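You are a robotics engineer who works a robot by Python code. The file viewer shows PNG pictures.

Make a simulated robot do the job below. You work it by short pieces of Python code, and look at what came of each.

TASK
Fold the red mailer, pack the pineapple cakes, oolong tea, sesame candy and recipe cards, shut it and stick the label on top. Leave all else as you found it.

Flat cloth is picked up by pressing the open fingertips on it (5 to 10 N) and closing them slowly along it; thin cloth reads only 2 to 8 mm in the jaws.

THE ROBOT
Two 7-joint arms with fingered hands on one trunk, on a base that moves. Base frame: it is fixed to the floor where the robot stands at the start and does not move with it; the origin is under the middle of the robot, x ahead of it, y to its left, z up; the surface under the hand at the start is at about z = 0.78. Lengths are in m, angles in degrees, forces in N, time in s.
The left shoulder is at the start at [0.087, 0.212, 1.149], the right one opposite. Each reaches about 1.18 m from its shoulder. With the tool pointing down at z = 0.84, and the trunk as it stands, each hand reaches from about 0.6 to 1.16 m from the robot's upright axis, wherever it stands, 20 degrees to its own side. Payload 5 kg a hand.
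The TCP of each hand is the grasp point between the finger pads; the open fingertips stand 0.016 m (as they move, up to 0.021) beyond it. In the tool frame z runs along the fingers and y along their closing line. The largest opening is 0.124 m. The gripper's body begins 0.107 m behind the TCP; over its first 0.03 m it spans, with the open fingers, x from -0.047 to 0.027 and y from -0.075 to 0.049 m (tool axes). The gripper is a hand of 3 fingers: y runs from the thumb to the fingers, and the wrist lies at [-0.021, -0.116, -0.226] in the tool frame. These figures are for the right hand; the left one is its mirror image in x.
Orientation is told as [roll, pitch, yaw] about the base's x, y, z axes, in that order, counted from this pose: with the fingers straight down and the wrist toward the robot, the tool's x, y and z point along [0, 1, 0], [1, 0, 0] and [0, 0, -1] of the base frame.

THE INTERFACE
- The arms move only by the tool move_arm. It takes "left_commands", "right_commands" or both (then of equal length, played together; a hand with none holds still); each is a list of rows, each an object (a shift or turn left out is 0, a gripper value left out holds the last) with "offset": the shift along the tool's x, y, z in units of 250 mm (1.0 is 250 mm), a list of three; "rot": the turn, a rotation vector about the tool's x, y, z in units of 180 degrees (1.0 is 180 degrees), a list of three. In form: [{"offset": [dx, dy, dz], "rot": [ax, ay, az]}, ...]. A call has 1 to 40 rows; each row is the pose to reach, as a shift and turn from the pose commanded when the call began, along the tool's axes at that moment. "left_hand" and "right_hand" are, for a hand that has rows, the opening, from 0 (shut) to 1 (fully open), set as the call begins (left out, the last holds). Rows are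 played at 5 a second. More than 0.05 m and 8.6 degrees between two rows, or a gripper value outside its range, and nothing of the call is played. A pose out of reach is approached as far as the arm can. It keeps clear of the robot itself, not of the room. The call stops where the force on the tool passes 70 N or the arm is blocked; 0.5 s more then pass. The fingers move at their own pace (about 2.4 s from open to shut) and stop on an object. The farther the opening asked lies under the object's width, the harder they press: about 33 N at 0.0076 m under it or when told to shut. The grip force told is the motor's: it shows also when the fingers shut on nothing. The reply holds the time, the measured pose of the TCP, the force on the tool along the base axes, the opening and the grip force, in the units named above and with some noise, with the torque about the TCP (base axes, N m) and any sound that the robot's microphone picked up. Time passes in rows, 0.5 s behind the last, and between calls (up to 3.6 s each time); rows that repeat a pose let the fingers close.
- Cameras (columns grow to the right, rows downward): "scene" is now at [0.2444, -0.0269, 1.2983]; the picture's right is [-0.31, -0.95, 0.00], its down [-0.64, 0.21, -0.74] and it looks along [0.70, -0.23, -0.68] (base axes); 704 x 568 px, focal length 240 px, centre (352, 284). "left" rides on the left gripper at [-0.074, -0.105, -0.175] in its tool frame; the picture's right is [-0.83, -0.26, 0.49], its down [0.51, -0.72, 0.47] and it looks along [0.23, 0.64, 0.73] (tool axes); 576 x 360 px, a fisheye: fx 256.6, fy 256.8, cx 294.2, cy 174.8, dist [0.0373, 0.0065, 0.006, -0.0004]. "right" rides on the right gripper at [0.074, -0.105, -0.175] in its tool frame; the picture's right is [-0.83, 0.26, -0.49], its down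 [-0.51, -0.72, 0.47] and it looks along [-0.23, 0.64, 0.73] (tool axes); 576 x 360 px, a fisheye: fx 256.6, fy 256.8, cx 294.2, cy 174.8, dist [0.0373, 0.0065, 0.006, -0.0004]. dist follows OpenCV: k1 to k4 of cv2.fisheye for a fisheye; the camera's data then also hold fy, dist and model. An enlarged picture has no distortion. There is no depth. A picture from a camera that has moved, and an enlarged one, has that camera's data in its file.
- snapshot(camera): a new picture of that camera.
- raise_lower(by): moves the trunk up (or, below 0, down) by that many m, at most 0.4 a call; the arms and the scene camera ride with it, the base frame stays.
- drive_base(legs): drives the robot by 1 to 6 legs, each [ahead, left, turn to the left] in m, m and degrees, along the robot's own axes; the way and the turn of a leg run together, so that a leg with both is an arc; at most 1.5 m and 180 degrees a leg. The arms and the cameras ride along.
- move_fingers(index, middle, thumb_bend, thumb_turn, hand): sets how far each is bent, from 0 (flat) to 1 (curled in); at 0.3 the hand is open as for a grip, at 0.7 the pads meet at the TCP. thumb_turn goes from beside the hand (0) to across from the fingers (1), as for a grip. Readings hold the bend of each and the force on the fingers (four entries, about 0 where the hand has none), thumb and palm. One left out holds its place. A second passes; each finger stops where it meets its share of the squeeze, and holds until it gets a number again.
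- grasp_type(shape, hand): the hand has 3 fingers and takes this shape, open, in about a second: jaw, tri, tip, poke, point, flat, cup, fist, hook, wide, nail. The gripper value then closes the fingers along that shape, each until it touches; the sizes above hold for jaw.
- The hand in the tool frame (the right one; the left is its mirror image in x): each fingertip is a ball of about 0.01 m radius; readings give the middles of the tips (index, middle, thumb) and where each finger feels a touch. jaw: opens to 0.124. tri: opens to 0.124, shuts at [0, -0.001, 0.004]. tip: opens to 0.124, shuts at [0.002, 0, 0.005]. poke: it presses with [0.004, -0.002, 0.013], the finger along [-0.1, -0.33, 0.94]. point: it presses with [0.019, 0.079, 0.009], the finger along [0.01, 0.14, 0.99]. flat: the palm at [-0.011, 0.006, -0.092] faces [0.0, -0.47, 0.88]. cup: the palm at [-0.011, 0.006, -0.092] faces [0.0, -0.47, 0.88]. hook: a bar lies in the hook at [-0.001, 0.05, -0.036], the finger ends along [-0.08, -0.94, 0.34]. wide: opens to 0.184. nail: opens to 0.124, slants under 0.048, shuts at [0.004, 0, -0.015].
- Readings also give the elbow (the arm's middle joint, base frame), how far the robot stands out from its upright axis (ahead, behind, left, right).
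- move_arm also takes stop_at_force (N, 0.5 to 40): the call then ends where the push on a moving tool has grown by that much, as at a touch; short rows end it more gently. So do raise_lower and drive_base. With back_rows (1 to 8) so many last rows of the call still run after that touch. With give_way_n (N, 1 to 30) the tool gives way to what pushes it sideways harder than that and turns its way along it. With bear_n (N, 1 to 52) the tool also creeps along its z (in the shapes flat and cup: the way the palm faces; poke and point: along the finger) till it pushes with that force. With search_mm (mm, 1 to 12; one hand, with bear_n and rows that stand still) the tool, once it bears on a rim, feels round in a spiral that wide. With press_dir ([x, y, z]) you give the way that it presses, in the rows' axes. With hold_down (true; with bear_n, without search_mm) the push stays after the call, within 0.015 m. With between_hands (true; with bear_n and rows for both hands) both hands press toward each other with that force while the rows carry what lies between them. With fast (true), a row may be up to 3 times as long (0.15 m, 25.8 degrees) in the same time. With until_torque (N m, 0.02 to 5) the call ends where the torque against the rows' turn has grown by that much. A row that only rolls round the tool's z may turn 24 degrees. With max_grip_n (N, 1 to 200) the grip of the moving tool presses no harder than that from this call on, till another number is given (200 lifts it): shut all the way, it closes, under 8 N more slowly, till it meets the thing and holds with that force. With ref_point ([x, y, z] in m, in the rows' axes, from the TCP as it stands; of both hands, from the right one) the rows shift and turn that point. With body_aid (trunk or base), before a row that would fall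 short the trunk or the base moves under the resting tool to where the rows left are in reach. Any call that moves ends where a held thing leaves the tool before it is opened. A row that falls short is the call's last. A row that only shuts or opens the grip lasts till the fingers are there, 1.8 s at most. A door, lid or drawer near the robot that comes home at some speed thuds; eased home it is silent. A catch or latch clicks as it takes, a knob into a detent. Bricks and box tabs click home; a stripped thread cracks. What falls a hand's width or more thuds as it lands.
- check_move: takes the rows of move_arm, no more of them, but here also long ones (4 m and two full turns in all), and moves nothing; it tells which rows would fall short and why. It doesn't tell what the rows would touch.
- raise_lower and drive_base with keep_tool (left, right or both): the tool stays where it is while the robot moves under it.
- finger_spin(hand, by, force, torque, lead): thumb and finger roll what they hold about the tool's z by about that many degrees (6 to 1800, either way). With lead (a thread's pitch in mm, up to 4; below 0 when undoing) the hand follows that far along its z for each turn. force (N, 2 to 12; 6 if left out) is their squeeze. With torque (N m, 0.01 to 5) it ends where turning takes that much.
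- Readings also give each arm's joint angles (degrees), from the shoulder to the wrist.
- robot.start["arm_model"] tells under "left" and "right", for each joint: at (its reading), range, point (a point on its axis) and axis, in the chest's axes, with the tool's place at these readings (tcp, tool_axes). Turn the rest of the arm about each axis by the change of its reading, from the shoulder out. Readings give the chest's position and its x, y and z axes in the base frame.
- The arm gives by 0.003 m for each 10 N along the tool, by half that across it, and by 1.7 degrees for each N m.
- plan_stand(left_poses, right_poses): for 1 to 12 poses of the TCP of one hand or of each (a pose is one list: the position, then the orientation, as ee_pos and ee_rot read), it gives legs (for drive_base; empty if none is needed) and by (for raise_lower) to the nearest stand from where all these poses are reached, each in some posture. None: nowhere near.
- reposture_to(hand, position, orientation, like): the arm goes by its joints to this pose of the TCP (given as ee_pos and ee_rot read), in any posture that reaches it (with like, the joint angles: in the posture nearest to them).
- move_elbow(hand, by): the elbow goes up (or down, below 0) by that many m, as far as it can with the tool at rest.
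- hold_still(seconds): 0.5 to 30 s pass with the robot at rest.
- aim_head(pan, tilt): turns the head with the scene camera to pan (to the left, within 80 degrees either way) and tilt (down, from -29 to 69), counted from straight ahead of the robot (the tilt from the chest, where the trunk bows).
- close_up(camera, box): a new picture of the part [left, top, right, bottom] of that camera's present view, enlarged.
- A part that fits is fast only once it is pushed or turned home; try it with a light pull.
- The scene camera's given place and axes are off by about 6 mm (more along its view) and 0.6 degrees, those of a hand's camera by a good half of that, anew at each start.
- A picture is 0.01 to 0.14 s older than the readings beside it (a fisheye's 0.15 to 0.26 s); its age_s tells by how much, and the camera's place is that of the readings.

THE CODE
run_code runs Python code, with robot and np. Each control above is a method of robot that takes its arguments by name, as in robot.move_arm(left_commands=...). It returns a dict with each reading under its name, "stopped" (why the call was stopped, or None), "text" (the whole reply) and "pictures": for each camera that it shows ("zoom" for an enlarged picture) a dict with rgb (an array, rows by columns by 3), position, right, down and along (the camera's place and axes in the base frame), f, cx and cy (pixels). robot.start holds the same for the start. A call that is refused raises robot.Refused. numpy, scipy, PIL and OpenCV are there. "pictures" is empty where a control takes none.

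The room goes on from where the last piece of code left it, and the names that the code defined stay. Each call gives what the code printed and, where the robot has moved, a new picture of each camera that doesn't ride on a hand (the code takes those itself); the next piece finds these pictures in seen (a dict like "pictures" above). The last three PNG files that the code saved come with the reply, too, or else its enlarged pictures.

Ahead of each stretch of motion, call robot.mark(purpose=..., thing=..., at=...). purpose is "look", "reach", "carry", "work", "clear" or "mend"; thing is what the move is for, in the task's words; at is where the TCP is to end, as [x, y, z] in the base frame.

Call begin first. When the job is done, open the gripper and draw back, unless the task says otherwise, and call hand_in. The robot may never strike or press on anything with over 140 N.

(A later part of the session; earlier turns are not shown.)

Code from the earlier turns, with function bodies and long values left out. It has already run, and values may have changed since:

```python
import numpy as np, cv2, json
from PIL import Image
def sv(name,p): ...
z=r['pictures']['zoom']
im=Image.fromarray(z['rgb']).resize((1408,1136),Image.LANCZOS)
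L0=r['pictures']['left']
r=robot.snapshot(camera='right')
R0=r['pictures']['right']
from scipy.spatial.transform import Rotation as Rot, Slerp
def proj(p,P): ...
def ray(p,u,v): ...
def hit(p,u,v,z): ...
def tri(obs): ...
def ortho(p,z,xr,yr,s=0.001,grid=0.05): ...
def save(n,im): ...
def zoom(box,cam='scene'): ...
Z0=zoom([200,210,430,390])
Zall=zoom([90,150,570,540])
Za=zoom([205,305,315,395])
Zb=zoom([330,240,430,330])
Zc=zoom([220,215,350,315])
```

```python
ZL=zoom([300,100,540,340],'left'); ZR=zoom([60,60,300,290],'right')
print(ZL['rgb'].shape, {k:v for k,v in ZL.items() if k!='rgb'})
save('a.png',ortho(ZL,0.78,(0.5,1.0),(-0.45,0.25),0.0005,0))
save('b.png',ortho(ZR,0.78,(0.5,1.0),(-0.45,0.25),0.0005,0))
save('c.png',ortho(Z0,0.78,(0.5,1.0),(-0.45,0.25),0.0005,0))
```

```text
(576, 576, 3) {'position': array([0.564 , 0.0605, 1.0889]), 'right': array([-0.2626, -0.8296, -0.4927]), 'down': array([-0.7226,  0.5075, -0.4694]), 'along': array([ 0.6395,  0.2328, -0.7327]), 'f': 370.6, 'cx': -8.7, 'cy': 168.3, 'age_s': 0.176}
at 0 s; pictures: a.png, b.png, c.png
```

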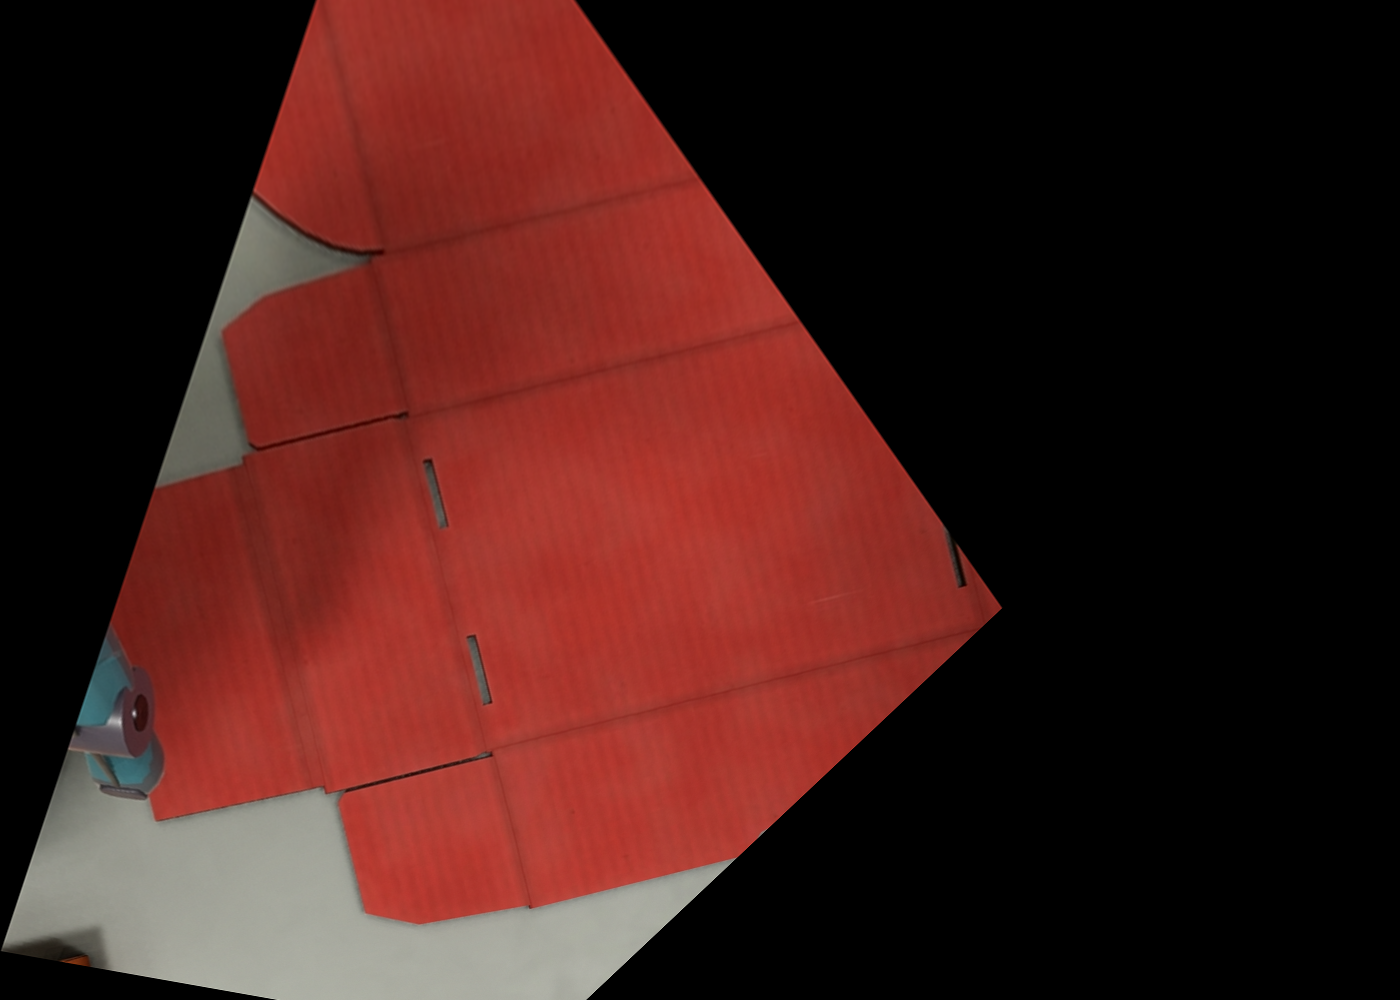

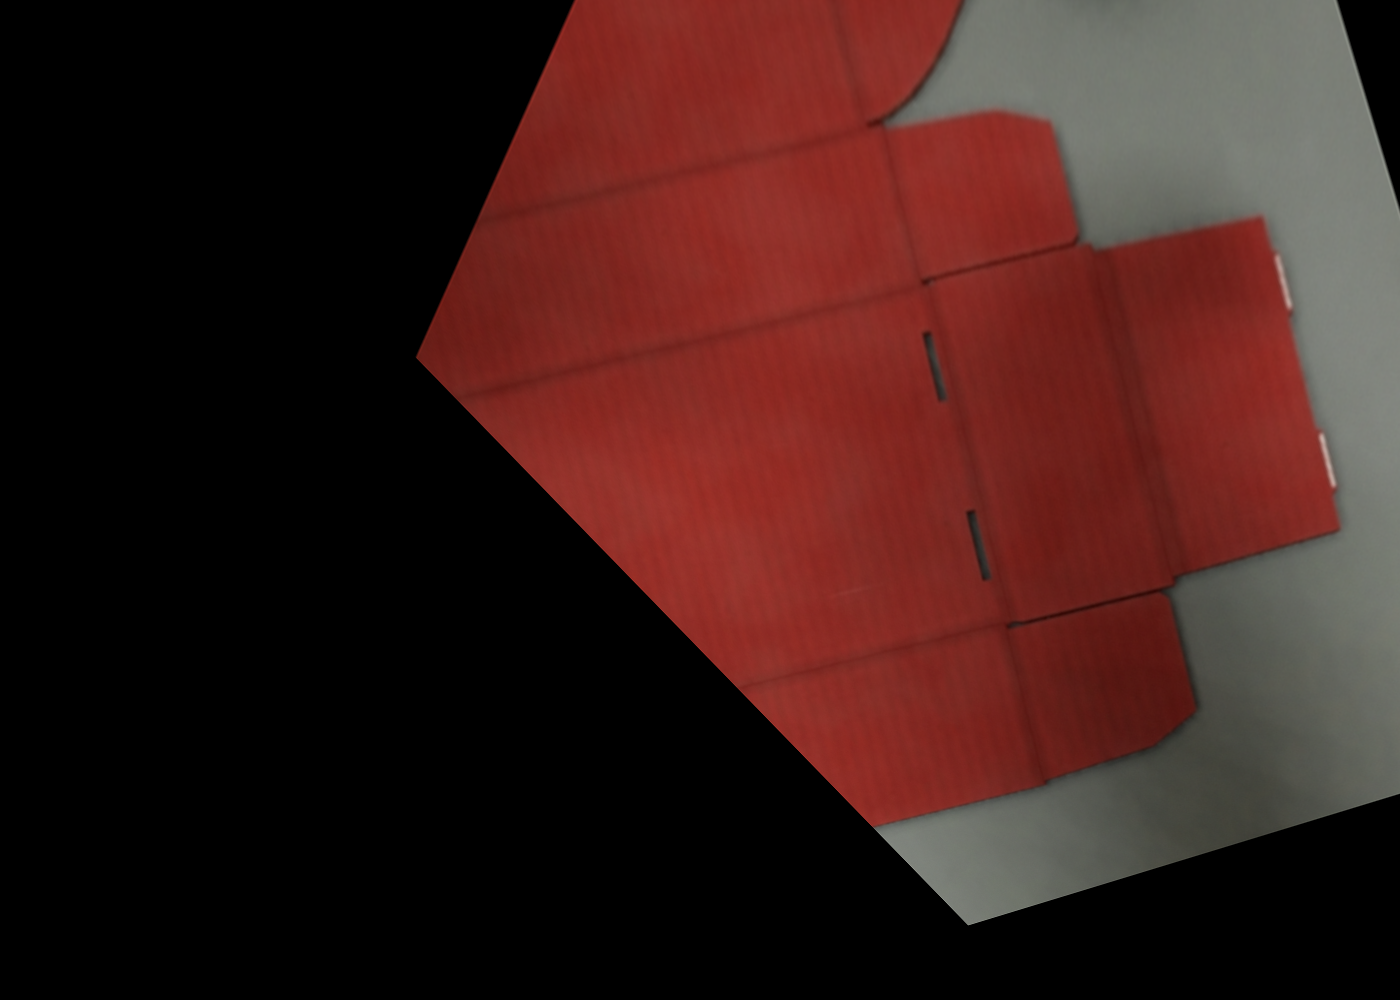

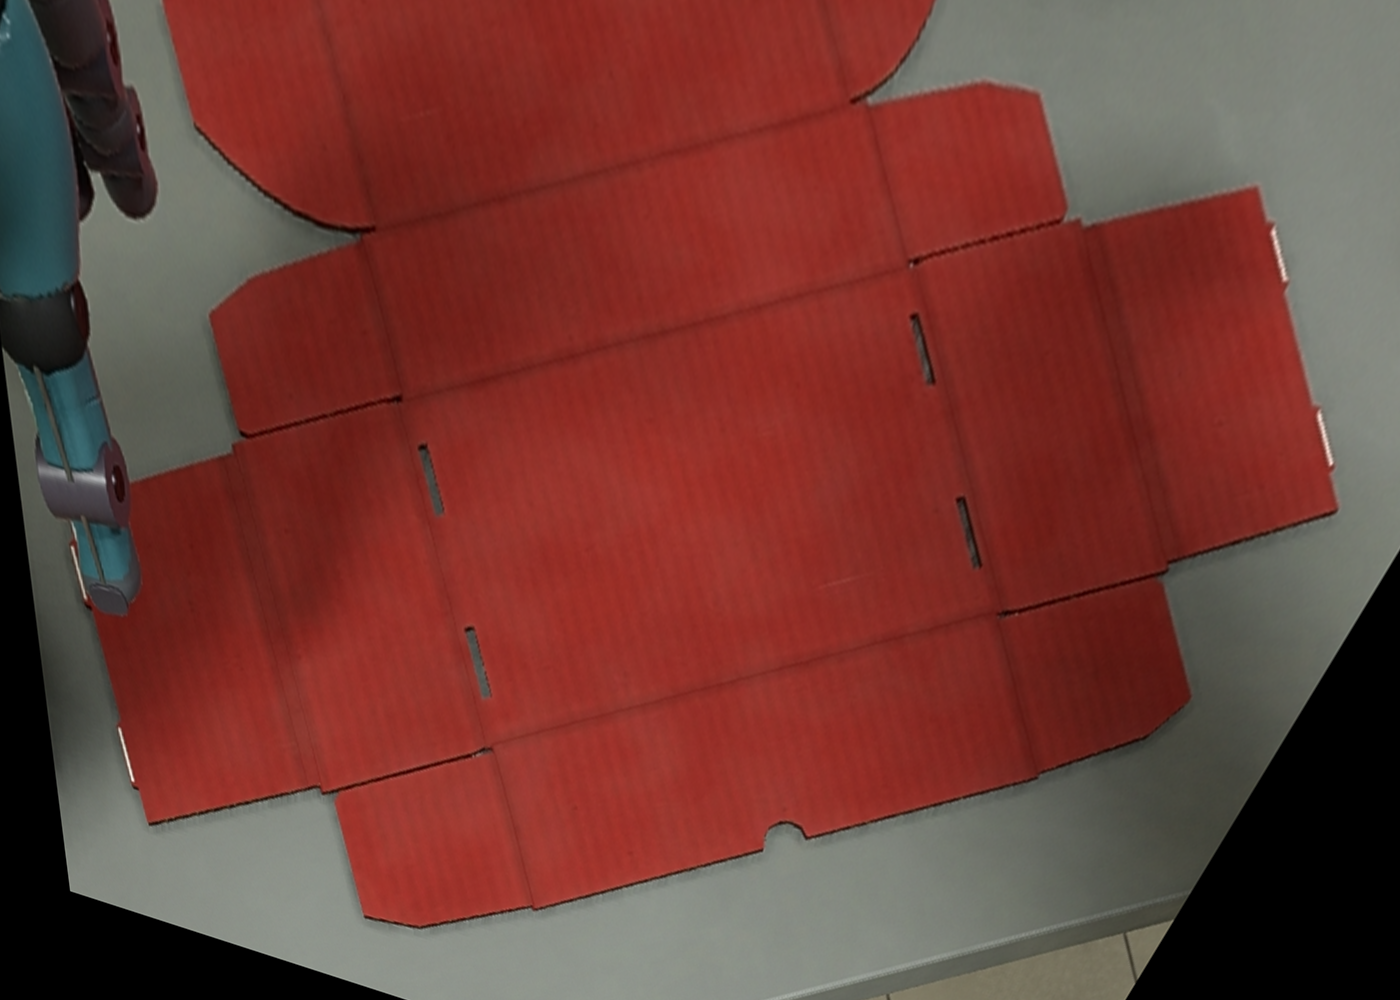

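```python
from scipy.optimize import least_squares
F={'sLB':dict(S=(431,480),L=(436,494)),'sLF':dict(S=(478,662),L=(479,670)),'sRB':dict(S=(922,349),R=(934,367)),'sRF':dict(S=(969,533),R=(978,546)),
'sRFb':dict(S=(977,567),R=(987,579),L=(962,586)),'cLB':dict(S=(401,398),L=(407,413)),'cLF':dict(S=(492,750),L=(492,755)),'eLF':dict(S=(365,915),L=(366,913)),
'eLF2':dict(S=(419,926),L=(420,924)),'fL':dict(S=(534,907),L=(531,908)),'iLF':dict(S=(149,823),L=(157,820)),'oLF':dict(S=(323,791),L=(326,793)),'oLB':dict(S=(233,445),L=(243,457)),
'eLB':dict(S=(210,316),L=(222,331)),'hL':dict(S=(375,228),L=(384,251)),'cRB':dict(S=(910,262),R=(922,281)),'cRF':dict(S=(998,614),R=(1007,626)),'iRF':dict(S=(1337,509),R=(1340,529)),
'iRB':dict(S=(1257,186),R=(1263,215)),'eRF':dict(S=(1191,696),R=(1197,709)),'eRB':dict(S=(1039,93),R=(1050,122)),'fR':dict(S=(1039,776),R=(1048,783)),'hR':dict(S=(850,101),R=(868,123)),
'scr':dict(S=(840,581),L=(836,599),R=(850,593))}
obs=[(k,c,np.array([1.0-r*0.0005,0.25-cc*0.0005,0.78])) for k,d in F.items() for c,(cc,r) in d.items()]
for k,(cc,r) in {'sRB':(724,411),'sRF':(755,537),'iRB':(952,305),'eRB':(804,237)}.items(): obs.append((k,'L',np.array([1.1-r*0.0007,0.3-cc*0.0007,0.78])))
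cams={'S':Z0,'L':L0,'R':R0}; names=list(F)
def corr(p,c):
    M=np.stack([p['right'],p['down'],p['along']],1); M2=M@Rot.from_rotvec(c[3:]).as_matrix()
    q=dict(p); q['position']=p['position']+M@c[:3]; q['right'],q['down'],q['along']=M2.T; return q
def res(x):
    z=x[0]; C={c:corr(cams[c],x[1+6*i:7+6*i]) for i,c in enumerate('SLR')}; P=x[19:].reshape(-1,2); out=[]
    for k,c,X in obs:
        u,v=proj(cams[c],X); h=hit(C[c],u,v,z); out+=list((h[:2]-P[names.index(k)])/0.0007)
    out+=list(x[1:4]/[.003,.003,.005])+list(x[4:7]/np.radians(.4))
    for i in (7,13): out+=list(x[i:i+3]/.002)+list(x[i+3:i+6]/np.radians(.22))
    return np.array(out)
x0=np.r_[0.78,np.zeros(18),np.concatenate([[1.0-F[k]['S'][1]*.0005,.25-F[k]['S'][0]*.0005] for k in names])]
s=least_squares(res,x0); x=s.x; cov=np.linalg.inv(s.jac.T@s.jac)
print('z',x[0],np.sqrt(cov[0,0]),'cost',s.cost); 
for i,c in enumerate('SLR'): print(c,np.round(x[1+6*i:4+6*i],4),np.round(np.degrees(x[4+6*i:7+6*i]),2))
CC={'scene':x[1:7],'left':x[7:13],'right':x[13:19]}
P=dict(zip(names,x[19:].reshape(-1,2)))
cen=(P['sLB']+P['sLF']+P['sRB']+P['sRF'])/4
v=(P['sLB']+P['sLF']-P['sRB']-P['sRF']); v/=np.linalg.norm(v); u=np.array([v[1],-v[0]])
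print(cen,np.degrees(np.arctan2(u[1],u[0])))
for k in names: print(k,np.round([(P[k]-cen)@u,(P[k]-cen)@v],4))
```

```text
z 0.7724524288407896 0.002740137118200249 cost 17.162533626377343
S [ 0.0007 -0.0007  0.0026] [-0.58  0.34  0.41]
L [-0.0012 -0.0004 -0.0011] [ 0.08  0.09 -0.17]
R [-0.0008  0.001   0.0009] [ 0.07  0.11 -0.16]
[ 0.74459522 -0.10371417] 14.00811099741325
sLB [0.0468 0.127 ]
sLF [-0.0468  0.1271]
sRB [ 0.047  -0.1271]
sRF [-0.047 -0.127]
sRFb [-0.0645 -0.1265]
cLB [0.0905 0.1313]
cLF [-0.091   0.1313]
eLF [-0.1545  0.2139]
eLF2 [-0.1667  0.1887]
fL [-0.1723  0.1307]
iLF [-0.0822  0.3072]
oLF [-0.0893  0.2189]
oLB [0.089  0.2188]
eLB [0.1543 0.2137]
hL [0.1748 0.1227]
cRB [ 0.0906 -0.1316]
cRF [-0.09   -0.1312]
iRF [-0.0826 -0.3077]
iRB [ 0.0823 -0.3078]
eRF [-0.1541 -0.2147]
eRB [ 0.1548 -0.2144]
fR [-0.1729 -0.1317]
hR [ 0.1753 -0.1233]
scr [-0.0547 -0.059 ]
at 0 s; pictures: none, as the robot has not moved
```

```python
ZT=0.770
TH=np.radians(14.0); ORG=np.array([0.7446,-0.1037,ZT])
RB=Rot.from_euler('z',TH).as_matrix()
def W(p): return ORG+np.asarray(p,float)@RB.T     # table frame -> base
def B(p): return (np.asarray(p,float)-ORG)@RB
def fix(p,cam): return corr(p,CC[cam])
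def zoom(box,cam='scene'): return fix(robot.close_up(camera=cam,box=[int(b) for b in box])['pictures']['zoom'],cam)
def snap(cam): return fix(robot.snapshot(camera=cam)['pictures'][cam],cam)
def orthoB(p,h,ur,vr,s=0.001,grid=0.05):
    xs=np.arange(ur[1],ur[0],-s); ys=np.arange(vr[1],vr[0],-s)
    X,Y=np.meshgrid(xs,ys,indexing='ij'); P=W(np.stack([X,Y,np.full_like(X,h)],-1))
    uv=proj(p,P).astype(np.float32)
    im=cv2.remap(p['rgb'],uv[...,0],uv[...,1],cv2.INTER_CUBIC)
    if grid:
        for x in np.arange(np.ceil(ur[0]/grid)*grid,ur[1],grid):
            r=int(round((ur[1]-x)/s)); im[max(0,min(r,im.shape[0]-1)),::4]=(255,255,0); cv2.putText(im,'%.2f'%x,(0,r-2),0,0.4,(0,255,255),1)
        for y in np.arange(np.ceil(vr[0]/grid)*grid,vr[1],grid):
            c=int(round((vr[1]-y)/s)); im[::4,max(0,min(c,im.shape[1]-1))]=(255,255,0); cv2.putText(im,'%.2f'%y,(c+2,12),0,0.4,(0,255,255),1)
    return im
save('a.png',orthoB(fix(Zall,'scene'),0.0,(-0.3,0.55),(-0.9,0.55),0.001,0.1))
save('b.png',orthoB(fix(Z0,'scene'),0.0025,(-0.27,0.5),(-0.35,0.35),0.0007,0.05))
Zd=zoom([105,310,205,410]); save('c.png',cv2.resize(Zd['rgb'],None,fx=1.6,fy=1.6,interpolation=cv2.INTER_CUBIC))
print(B([0,0,0]),B([0.087,0.212,1.149]),B([0.087,-0.212,1.149]))
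```

```text
[-0.6973949   0.28075471 -0.77      ] [-0.56169173  0.4654102   0.379     ] [-0.66426661  0.05400481  0.379     ]
at 0 s; pictures: a.png, b.png, c.png
```

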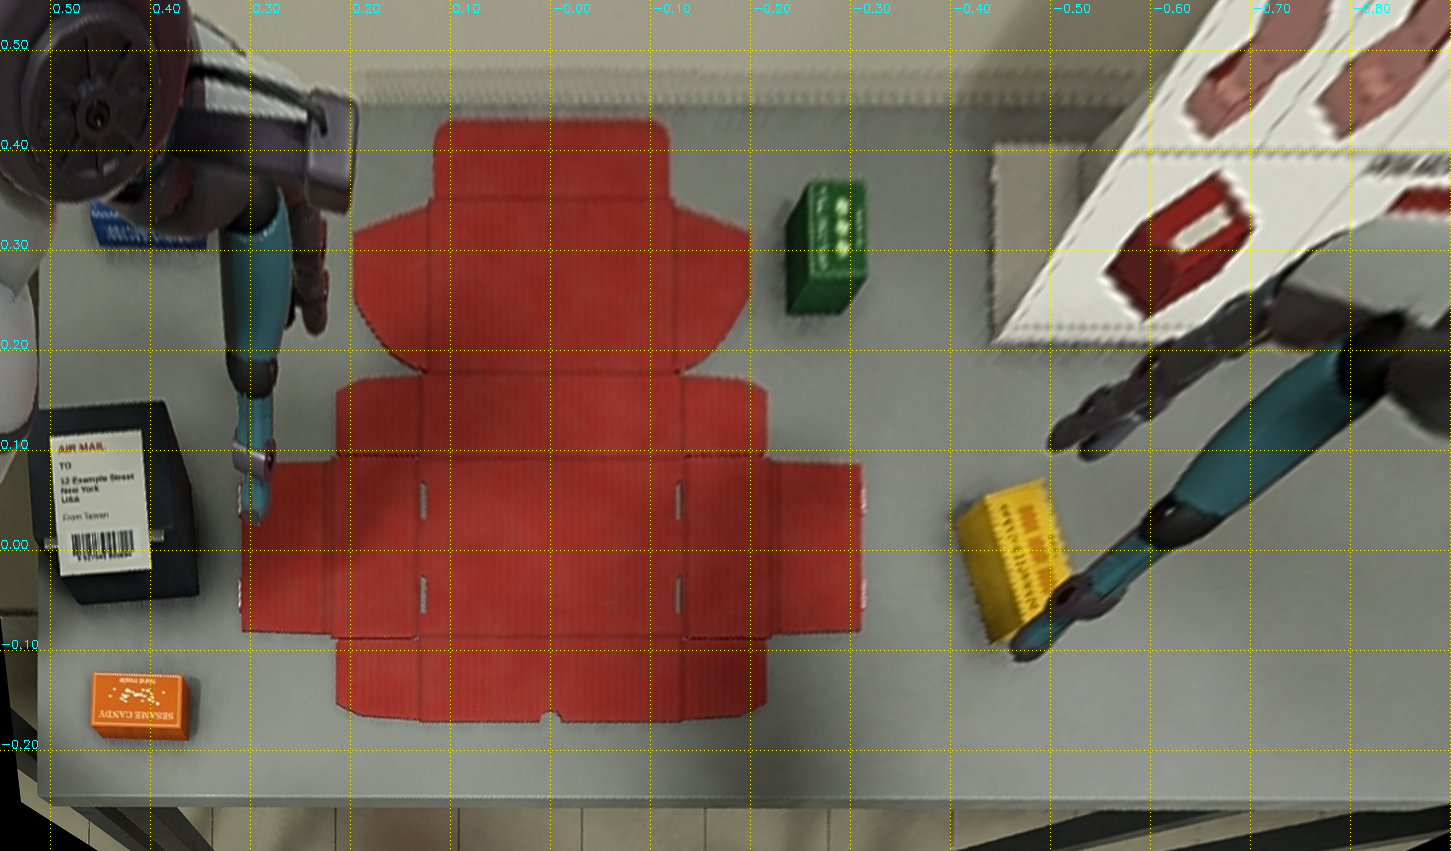

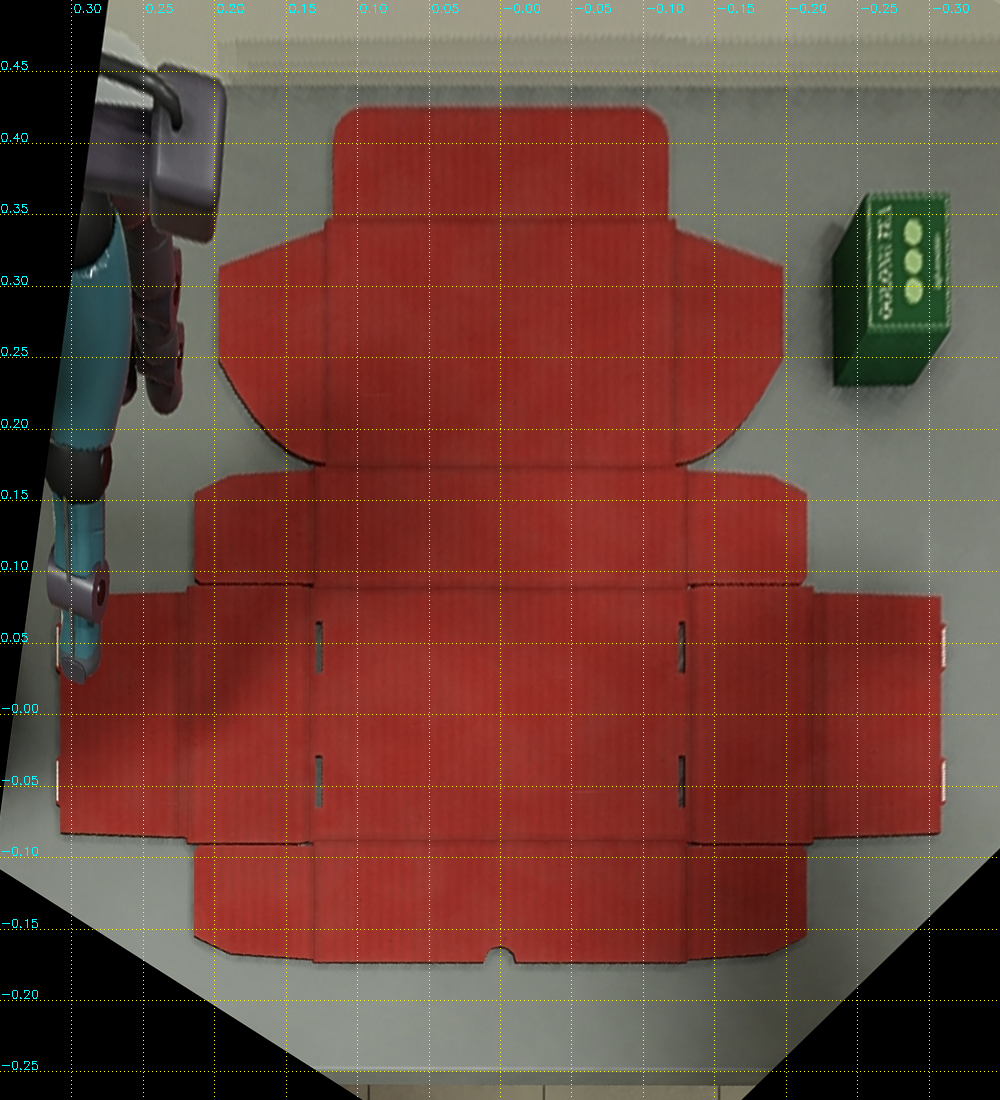

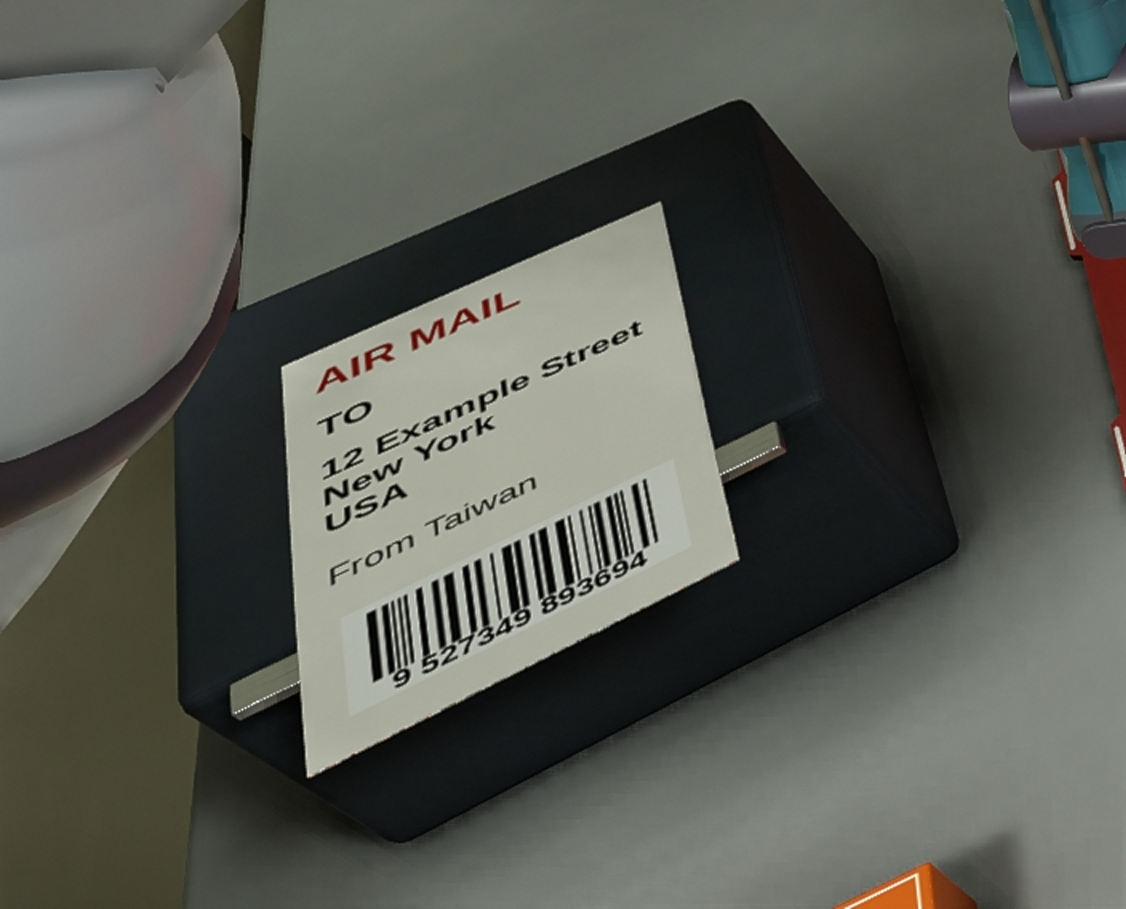

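```python
Zh=zoom([395,165,505,275]); save('a.png',cv2.resize(Zh['rgb'],None,fx=1.6,fy=1.6,interpolation=cv2.INTER_CUBIC))
Zh2=zoom([150,235,260,345]); save('b.png',cv2.resize(Zh2['rgb'],None,fx=1.6,fy=1.6,interpolation=cv2.INTER_CUBIC))
Zh3=zoom([265,255,355,345],'left'); Zh4=zoom([225,115,315,205],'left'); save('c.png',np.hstack([Zh3['rgb'],Zh4['rgb']]))
AM=robot.start['arm_model']
R0=np.array([[0,1,0],[1,0,0],[0,0,-1.]]).T
def rpy2R(r): return Rot.from_euler('xyz',r,degrees=True).as_matrix()@R0
def R2rpy(R): return Rot.from_matrix(R@R0.T).as_euler('xyz',degrees=True)
def fk(h,q,chest):
    m=AM[h]; R=np.eye(3); t=np.zeros(3); pts=[]
    for i in range(7):
        a=np.array(m['axis'][i]); p=np.array(m['point'][i]); pts.append(R@p+t)
        Ri=Rot.from_rotvec(a/np.linalg.norm(a)*np.radians(q[i]-m['at'][i])).as_matrix()
        t=R@(p-Ri@p)+t; R=R@Ri
    cp,cR=chest
    return cp+cR@(R@np.array(m['tcp'])+t), cR@R@np.array(m['tool_axes']).T, np.array([cp+cR@p for p in pts])
st=robot.start
ch=(np.array(st['chest position']),np.array(st['chest axes']).T)
for h in ('left','right'):
    p,R,pts=fk(h,st[h+'_joint angles'],ch); print(h,p,R2rpy(R)); print(np.round(pts,3))
p,R,pts=fk('left',st['right_joint angles'],ch); print(p,R2rpy(R),pts)
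import inspect; print([m for m in dir(robot) if not m.startswith('_')])
```

```text
left [0.66879862 0.13418351 0.91646679] [-0.04262439  0.00277142 -0.01471362]
[[0.087 0.129 1.15 ]
 [0.087 0.213 1.15 ]
 [0.169 0.304 1.077]
 [0.391 0.5   0.915]
 [0.466 0.394 0.982]
 [0.553 0.156 1.142]
 [0.586 0.156 1.098]]
right [ 0.67989962 -0.40964762  0.9427059 ] [-0.01887812  0.00568876 -0.09562264]
[[ 0.087 -0.127  1.15 ]
 [ 0.087 -0.211  1.15 ]
 [ 0.115 -0.334  1.219]
 [ 0.216 -0.618  1.369]
 [ 0.343 -0.575  1.312]
 [ 0.564 -0.431  1.168]
 [ 0.597 -0.431  1.124]]
[0.67990851 0.41114167 0.94276667] [0.01535955 0.00689199 0.09894584] [[0.086778   0.1287     1.150216  ]
 [0.086778   0.2125     1.150216  ]
 [0.11535005 0.33526858 1.21883311]
 [0.21629643 0.61924207 1.36914787]
 [0.34336247 0.5767611  1.3116564 ]
 [0.56405068 0.43230029 1.16824084]
 [0.59718523 0.43236271 1.12433018]]
['Refused', 'start']
at 0 s; pictures: a.png, b.png, c.png
```

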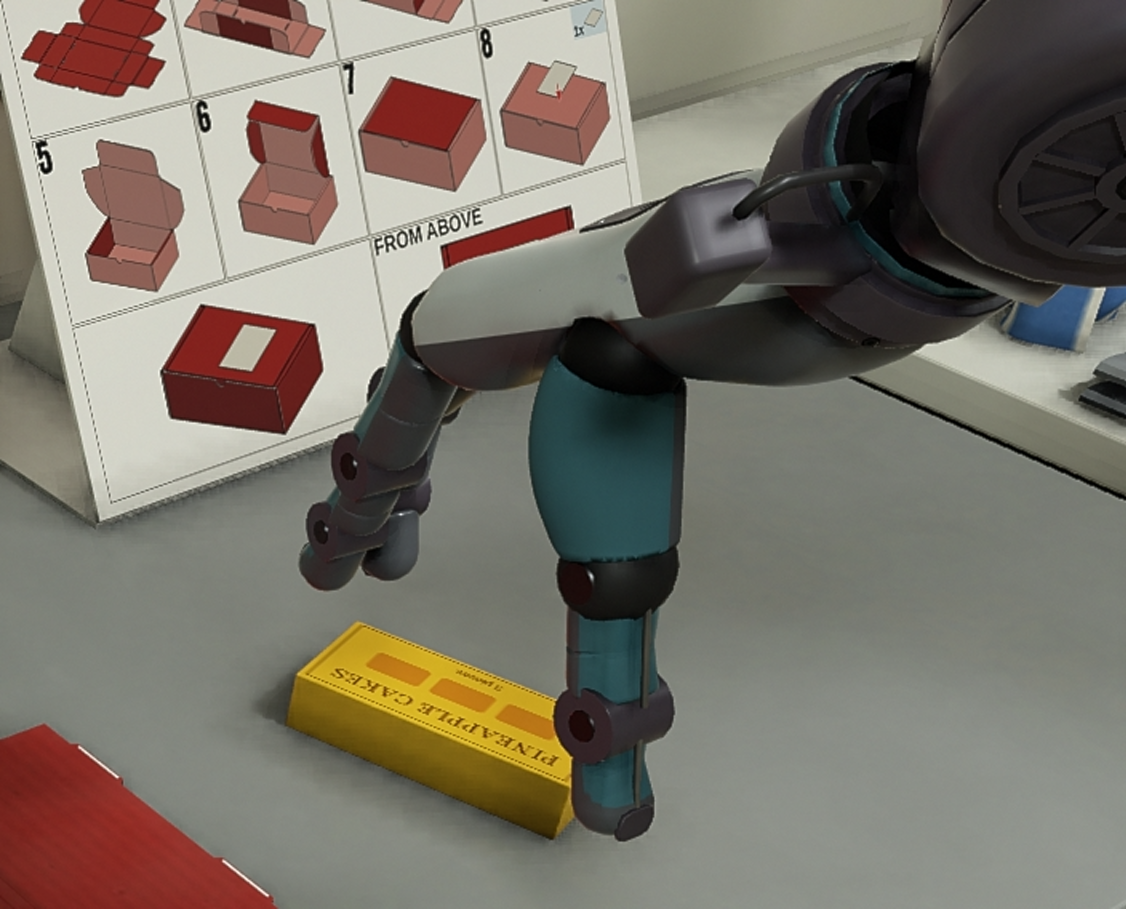

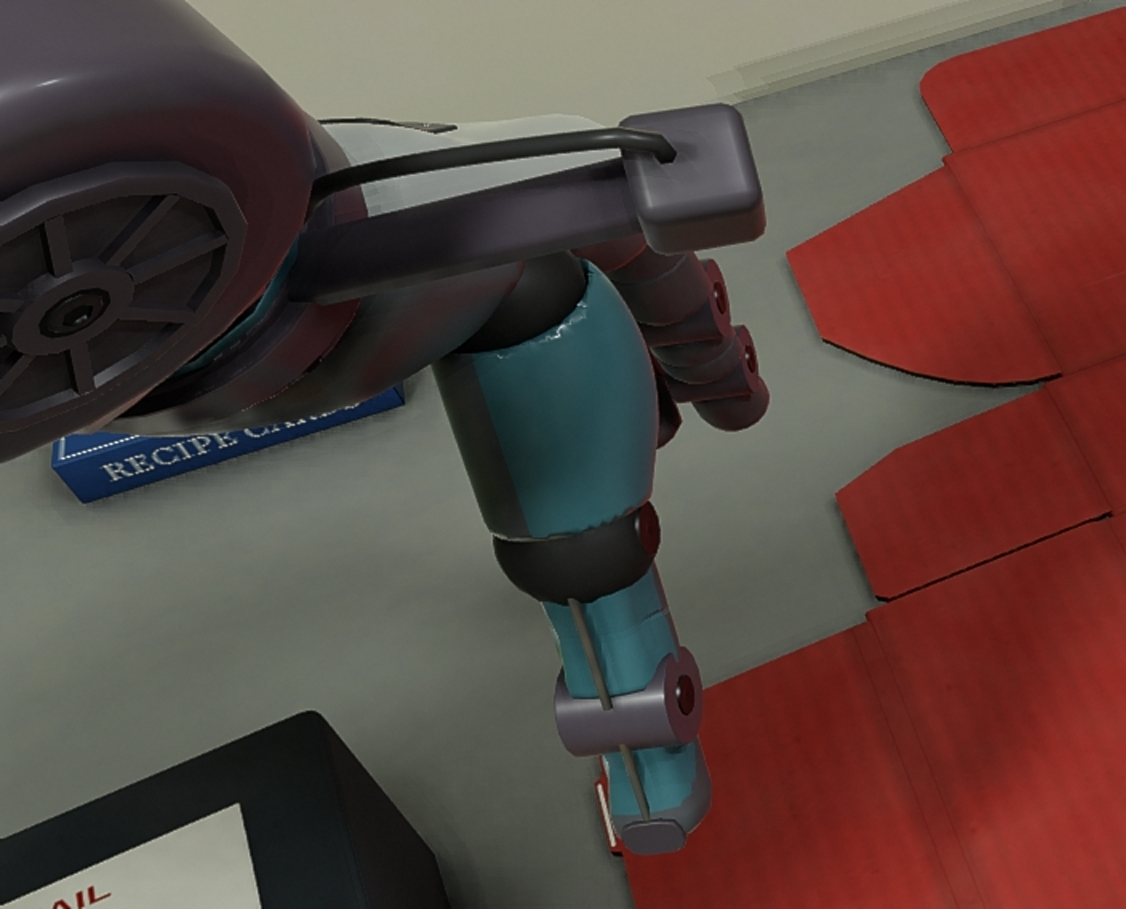

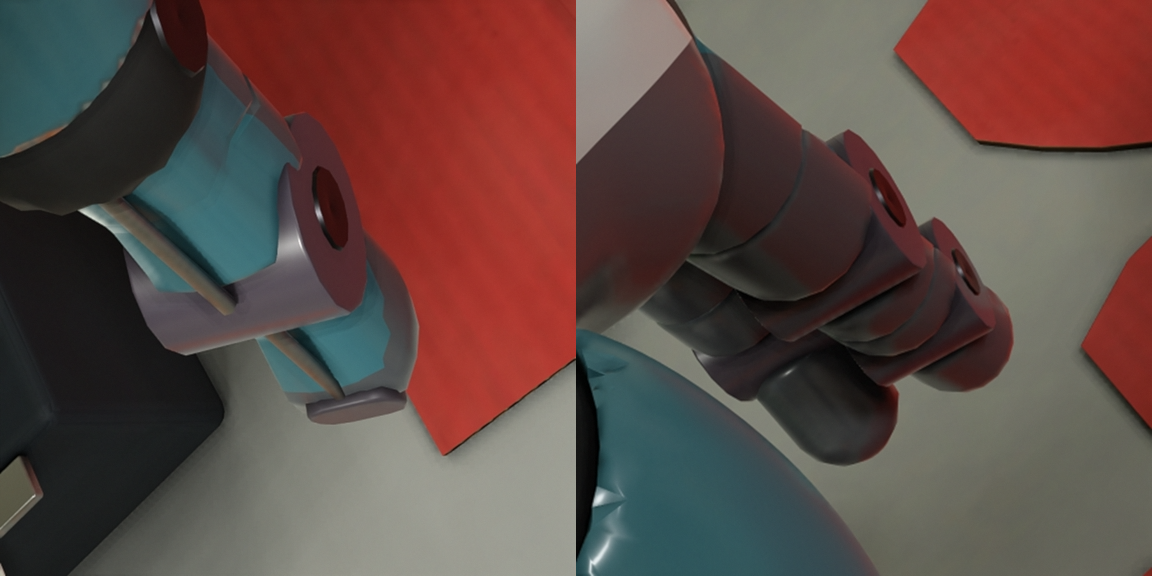

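```python
pl,Rl=np.array(st['left_ee_pos']),rpy2R(st['left_ee_rot']); pr,Rr=np.array(st['right_ee_pos']),rpy2R(st['right_ee_rot'])
for n,a,b in [('IPcap',(685,693),(330,207)),('nail',(654,836),(356,406)),('MCP',(648,528),(180,30))]:
    X,e=tri([(Zh2,a[0]/1.6,a[1]/1.6),(Zh3,*b)]); print(n,np.round((X-pl)@Rl,4),np.round(e,4))
for n,a,b in [('DIPcap',(748,360),(965-576,268)),('PIPcap',(717,297),(886-576,197))]:
    X,e=tri([(Zh2,a[0]/1.6,a[1]/1.6),(Zh4,*b)]); print(n,np.round((X-pl)@Rl,4),np.round(e,4))
def sideview(p,pos,R,x,yr=(-0.22,0.14),zr=(-0.32,0.04),s=0.0004):
    ys=np.arange(yr[1],yr[0],-s); zs=np.arange(zr[0],zr[1],s); Zg,Yg=np.meshgrid(zs,ys,indexing='ij')
    P=pos+np.stack([np.full_like(Yg,x),Yg,Zg],-1)@R.T; uv=proj(p,P).astype(np.float32)
    im=cv2.remap(p['rgb'],uv[...,0],uv[...,1],cv2.INTER_CUBIC)
    for z in np.arange(np.ceil(zr[0]/.02)*.02,zr[1],.02):
        r=min(int((z-zr[0])/s),im.shape[0]-1); im[r,::4]=(255,255,0); cv2.putText(im,'%.2f'%z,(0,r-2),0,0.4,(255,0,0),1)
    for y in np.arange(np.ceil(yr[0]/.02)*.02,yr[1],.02):
        c=min(int((yr[1]-y)/s),im.shape[1]-1); im[::4,c]=(255,255,0); cv2.putText(im,'%.2f'%y,(c+2,12),0,0.4,(255,0,0),1)
    return im
Zh5=zoom([410,115,570,275])
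save('a.png',sideview(Zh5,pr,Rr,0.0))
```

```text
IPcap [-0.011  -0.0651 -0.0159] [0.0002 0.0002]
nail [ 0.0045 -0.082   0.0114] [0.0001 0.0001]
MCP [-0.0179 -0.0549 -0.0595] [0.0002 0.0002]
DIPcap [-0.0159  0.0695 -0.0052] [0.0005 0.0005]
PIPcap [-0.0209  0.0516 -0.0414] [0.0003 0.0003]
at 0 s; pictures: a.png
```

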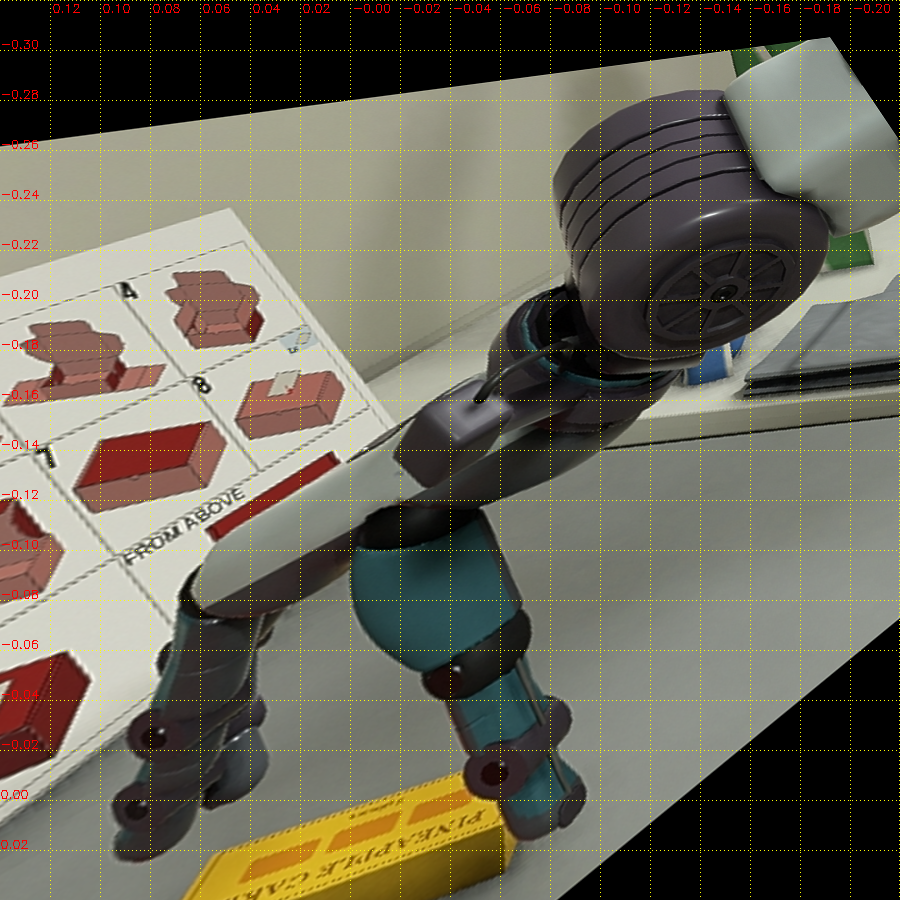

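```python
def TR(yaw=0,tilt=0,side=0):
    """tool rotation in the base frame; yaw in table frame; tilt>0: tool z leans toward tool +y (thumb goes low); side>0: tool z leans toward tool +x"""
    return RB@Rot.from_euler('z',yaw,degrees=True).as_matrix()@R0@Rot.from_euler('x',-tilt,degrees=True).as_matrix()@Rot.from_euler('y',side,degrees=True).as_matrix()
print(np.round(RB.T@TR(0,20,0),2))
def ik(h,p,R,q0,chest,w=0.002,qn=None):
    lo,hi=np.array(AM[h]['range']).T; qn=np.array(q0,float) if qn is None else np.array(qn,float)
    def f(q):
        a,b,_=fk(h,q,chest); return np.r_[(a-p)*10,Rot.from_matrix(b@R.T).as_rotvec(),w*np.radians(q-qn)]
    s=least_squares(f,np.clip(q0,lo+3.1,hi-3.1),bounds=(lo+3,hi-3),max_nfev=60)
    return s.x,np.linalg.norm(s.fun[:3])/10,np.degrees(np.linalg.norm(s.fun[3:6]))
QN=np.array(st['right_joint angles'])
def chest_at(u,v=0): return (W([u+0.07,v,1.161-ZT]),RB@ch[1])
poses={'L front':('left',[-0.15,0.06,0.02],(0,20)),'L front45':('left',[-0.15,0.09,0.02],(-30,20)),'L frontend':('left',[-0.03,0.06,0.08],(0,20)),'L wing':('left',[0.26,0.18,0.02],(-90,20)),'L wing60':('left',[0.22,0.16,0.02],(-60,20)),
'L wing120':('left',[0.2,0.16,0.02],(-120,20)),'L side':('left',[-0.06,0.29,0.02],(-45,20)),'L roll':('left',[0,0.13,0.04],(-90,0)),'R hold':('right',[0,-0.08,0.02],(90,0)),'R hold45':('right',[0,-0.08,0.02],(45,10)),
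'L cards':('left',[0.33,0.40,0.01],(0,0)),'L label':('left',[-0.04,0.41,0.08],(0,80))}
for ub in (-0.70,-0.76):
  print(ub)
  for k,(h,p,o) in poses.items():
    q,e,er=ik(h,W(p),TR(*o),QN,chest_at(ub)); print('  ',k,np.round(q),round(e,3),round(er,1),'elbow',np.round(B(fk(h,q,chest_at(ub))[2][3]),2))
```

```text
[[-0.    0.94  0.34]
 [ 1.   -0.   -0.  ]
 [ 0.    0.34 -0.94]]
-0.7
   L front [ -63.  144.   64.  141.   14. -101.  113.] 0.008 5.3 elbow [-0.21  0.47  0.32]
   L front45 [-28. 144.  20. 141. 161.  53. -48.] 0.004 3.1 elbow [-0.25  0.48  0.54]
   L frontend [-42. 144.  54. 133.  22. -79. 116.] 0.0 0.0 elbow [-0.22  0.47  0.47]
   L wing [-63. 144.  75.  55. -21.  50.  81.] 0.013 15.5 elbow [-0.21  0.46  0.33]
   L wing60 [-50. 143.  50.  71.   7.  28.  85.] 0.0 0.0 elbow [-0.21  0.47  0.41]
   L wing120 [-63. 144.  78.  58. -30.  65.  68.] 0.017 22.9 elbow [-0.21  0.46  0.33]
   L side [-22. 108.  23. 120.  49.   2.  32.] 0.0 0.0 elbow [-0.46  0.66  0.45]
   L roll [-40. 136.  52. 100. 137. -39. -65.] 0.0 0.0 elbow [-0.26  0.52  0.47]
   R hold [-46. 139.  58. 100. 129. -38. -57.] 0.0 0.0 elbow [-0.24 -0.5   0.43]
   R hold45 [-40. 135.  47. 117.  34. -21.  67.] 0.0 0.0 elbow [-0.27 -0.53  0.46]
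   L cards [-57. 144.  66.  49.  95. -36.  18.] 0.0 0.0 elbow [-0.21  0.47  0.37]
   L label [ 24.  70. -30. 116. -90. -62. 140.] 0.0 0.0 elbow [-0.61  0.66  0.2 ]
-0.76
   L front [-52. 144.  53. 137.  13. -87. 119.] 0.0 0.0 elbow [-0.27  0.47  0.4 ]
   L front45 [-29. 144.  22. 135. 161.  50. -47.] 0.001 2.2 elbow [-0.31  0.48  0.54]
   L frontend [-43. 144.  56. 125.  24. -73. 112.] 0.0 0.0 elbow [-0.28  0.47  0.46]
   L wing [-63. 144.  75.  56. -18.  37.  77.] 0.027 27.4 elbow [-0.27  0.46  0.33]
   L wing60 [-63. 144.  75.  60. -25.  32. 104.] 0.003 3.2 elbow [-0.27  0.46  0.33]
   L wing120 [-63. 144.  78.  58. -29.  54.  66.] 0.027 34.1 elbow [-0.27  0.46  0.33]
   L side [-23. 120.  19. 112.  71.  11.  18.] 0.0 0.0 elbow [-0.45  0.62  0.49]
   L roll [-46. 139.  58.  89. 137. -45. -68.] 0.0 0.0 elbow [-0.3   0.5   0.44]
   R hold [-51. 142.  65.  89. 130. -45. -61.] 0.0 0.0 elbow [-0.28 -0.48  0.4 ]
   R hold45 [-39. 139.  46. 108.  43. -15.  61.] 0.0 0.0 elbow [-0.3  -0.5   0.47]
   L cards [-63. 144.  76.  47.  82. -26.  23.] 0.014 12.0 elbow [-0.27  0.46  0.33]
   L label [ 23.  22.  12. 110.  13.  14.  11.] 0.0 0.0 elbow [-0.72  0.39 -0.06]
at 0 s; pictures: none, as the robot has not moved
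```

```python
rng=np.random.default_rng(0)
def ikm(h,p,R,chest,n=10):
    lo,hi=np.array(AM[h]['range']).T; out=[]
    seeds=[QN,st['left_joint angles'],[60,70,-20,90,0,0,0],[120,50,-100,80,0,0,0]]+[rng.uniform(lo,hi) for _ in range(n)]
    for q0 in seeds:
        q,e,er=ik(h,p,R,np.array(q0,float),chest,w=0.004,qn=(lo+hi)/2)
        if e<0.002 and er<1:
            m=min((q-lo).min(),(hi-q).min()); el=B(fk(h,q,chest)[2][3])
            if not any(np.abs(q-o[1]).max()<10 for o in out): out.append((m,q,el))
    return sorted(out,key=lambda o:-o[0])
import time; t=time.time()
for k in ['L front','L front45','L wing','L wing60','L side','L roll','R hold45','L cards']:
    h,p,o=poses[k]; print(k)
    for m,q,el in ikm(h,W(p),TR(*o),chest_at(-0.72),4)[:3]: print('   ',round(m),np.round(q),np.round(el,2))
print(time.time()-t)
```

```text
L front
    3 [-56. 144.  55. 141.  11. -94. 118.] [-0.23  0.47  0.37]
    3 [ 46.  28. -43. 141. -13. -92.  48.] [-0.51  0.42 -0.04]
    3 [ 33.  11. -29. 141. -19. -86.  27.] [-0.6   0.29 -0.09]
L front45
    4 [  29.  -10.    3.  140. -158.   87.  151.] [-0.63  0.13 -0.09]
    4 [ 63.  59. -56. 140.  16. -56.  51.] [-0.48  0.61  0.15]
    4 [ 41.  43. -29. 140.  23. -63.  26.] [-0.55  0.53  0.03]
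L wing
L wing60
    47 [ 80.  24. -24.  66.  78. -68. -52.] [-0.28  0.39  0.1 ]
    36 [ 120.   39. -111.   66.  -21.   32.  103.] [-0.24  0.48  0.35]
    33 [ 77.  10.  -0.  66.  58. -81. -58.] [-0.28  0.3   0.07]
L side
    27 [-25. 110.  25. 117.  44.   3.  39.] [-0.46  0.66  0.45]
    27 [ 37.  38.   6. 117.  71. -68. -30.] [-0.57  0.51  0.01]
    27 [ 41.  65. -18. 117.  82. -39. -21.] [-0.57  0.64  0.18]
L roll
    40 [ 95.  46. -65.  97. -82.  70. 132.] [-0.31  0.53  0.23]
    28 [ 79.  37. -39.  97.  85. -87. -48.] [-0.33  0.48  0.13]
    27 [ 134.   45. -120.   97.  -49.   44.  118.] [-0.28  0.53  0.43]
R hold45
    30 [ 90.  51. -69. 114.  56. -47.  19.] [-0.35 -0.56  0.21]
    30 [ 67.  38. -37. 114.  52. -66.   3.] [-0.39 -0.49  0.07]
    10 [-39. 137.  46. 114.  36. -18.  67.] [-0.28 -0.52  0.47]
L cards
    40 [ 95.  24. -29.  42.  37. -61.  -1.] [-0.23  0.39  0.2 ]
    40 [ 93.  19. -13.  42.  25. -64.  -7.] [-0.22  0.36  0.18]
    40 [105.  32. -65.  42.  64. -51.   9.] [-0.23  0.44  0.26]
16.691558361053467
at 0 s; pictures: none, as the robot has not moved
```

```python
tgt=W([-0.72,0,0]); th=TH
V=np.array([[np.sin(th)/th,-(1-np.cos(th))/th],[(1-np.cos(th))/th,np.sin(th)/th]])
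al=np.linalg.solve(V,tgt[:2]-np.array([0.001,-0.0009])); print(al)
robot.mark(purpose='reach',thing='red mailer',at=[float(x) for x in W([-0.05,0.133,0.145])])
r=robot.drive_base(legs=[[float(al[0]),float(al[1]),14.0]]); print(r['text'])
r=robot.aim_head(pan=0,tilt=42); print(r['head pan, tilt']); last=r
```

```text
[ 0.01092307 -0.28110049]
time_s: 3.2
left_ee_pos: [0.6627, 0.0158, 0.9149]
left_ee_rot: [0.0, -0.1, 14.0]
left_ft_force: [0.5, 0.9, -0.5]
left_ft_torque: [-0.01, -0.01, -0.01]
left_finger_gap: 0.1236
left_gripper_force: 0.0
left_shape: jaw
left_bend: [0.3, 0.3, 0.3, 0.97]
left_finger forces: [0.0, 0.1, 0.1, 0.0, 0.1, 0.0]
left_fingertips: [[-0.0089, 0.0714, 0.0038], [0.0158, 0.071, 0.0051], [0.0002, -0.0723, 0.0016]]
left_joint angles: [81.2, 39.7, -41.5, 127.9, 38.1, -104.5, 55.2]
left_elbow: [0.3042, 0.301, 0.9141]
right_ee_pos: [0.8035, -0.5091, 0.9433]
right_ee_rot: [0.0, 0.0, 13.9]
right_ft_force: [0.0, 0.5, 0.0]
right_ft_torque: [-0.05, 0.0, 0.0]
right_finger_gap: 0.1237
right_gripper_force: 0.0
right_shape: jaw
right_bend: [0.3, 0.3, 0.3, 0.97]
right_finger forces: [0.1, 0.0, 0.1, 0.1, 0.0, 0.1]
right_fingertips: [[0.0087, 0.071, 0.0033], [-0.0154, 0.0724, 0.0051], [-0.0001, -0.0715, 0.0015]]
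right_joint angles: [10.4, 121.2, 7.5, 119.6, 72.9, -34.6, 58.2]
right_elbow: [0.4038, -0.8257, 1.3683]
trunk travel left (down, up): [-0.342, 0.222]
robot x, y, heading: [0.0431, -0.2788, 13.8]
stands out: [0.776, 0.286, 0.593, 0.713]
chest position: [0.1125, -0.2585, 1.1598]
chest axes: [[0.8143, 0.2017, -0.5443], [-0.241, 0.9705, -0.001], [0.5281, 0.132, 0.8389]]
head pan, tilt: [-17.9, 42.6]
[0.1, 41.9]
at 4 s; pictures: scene
```

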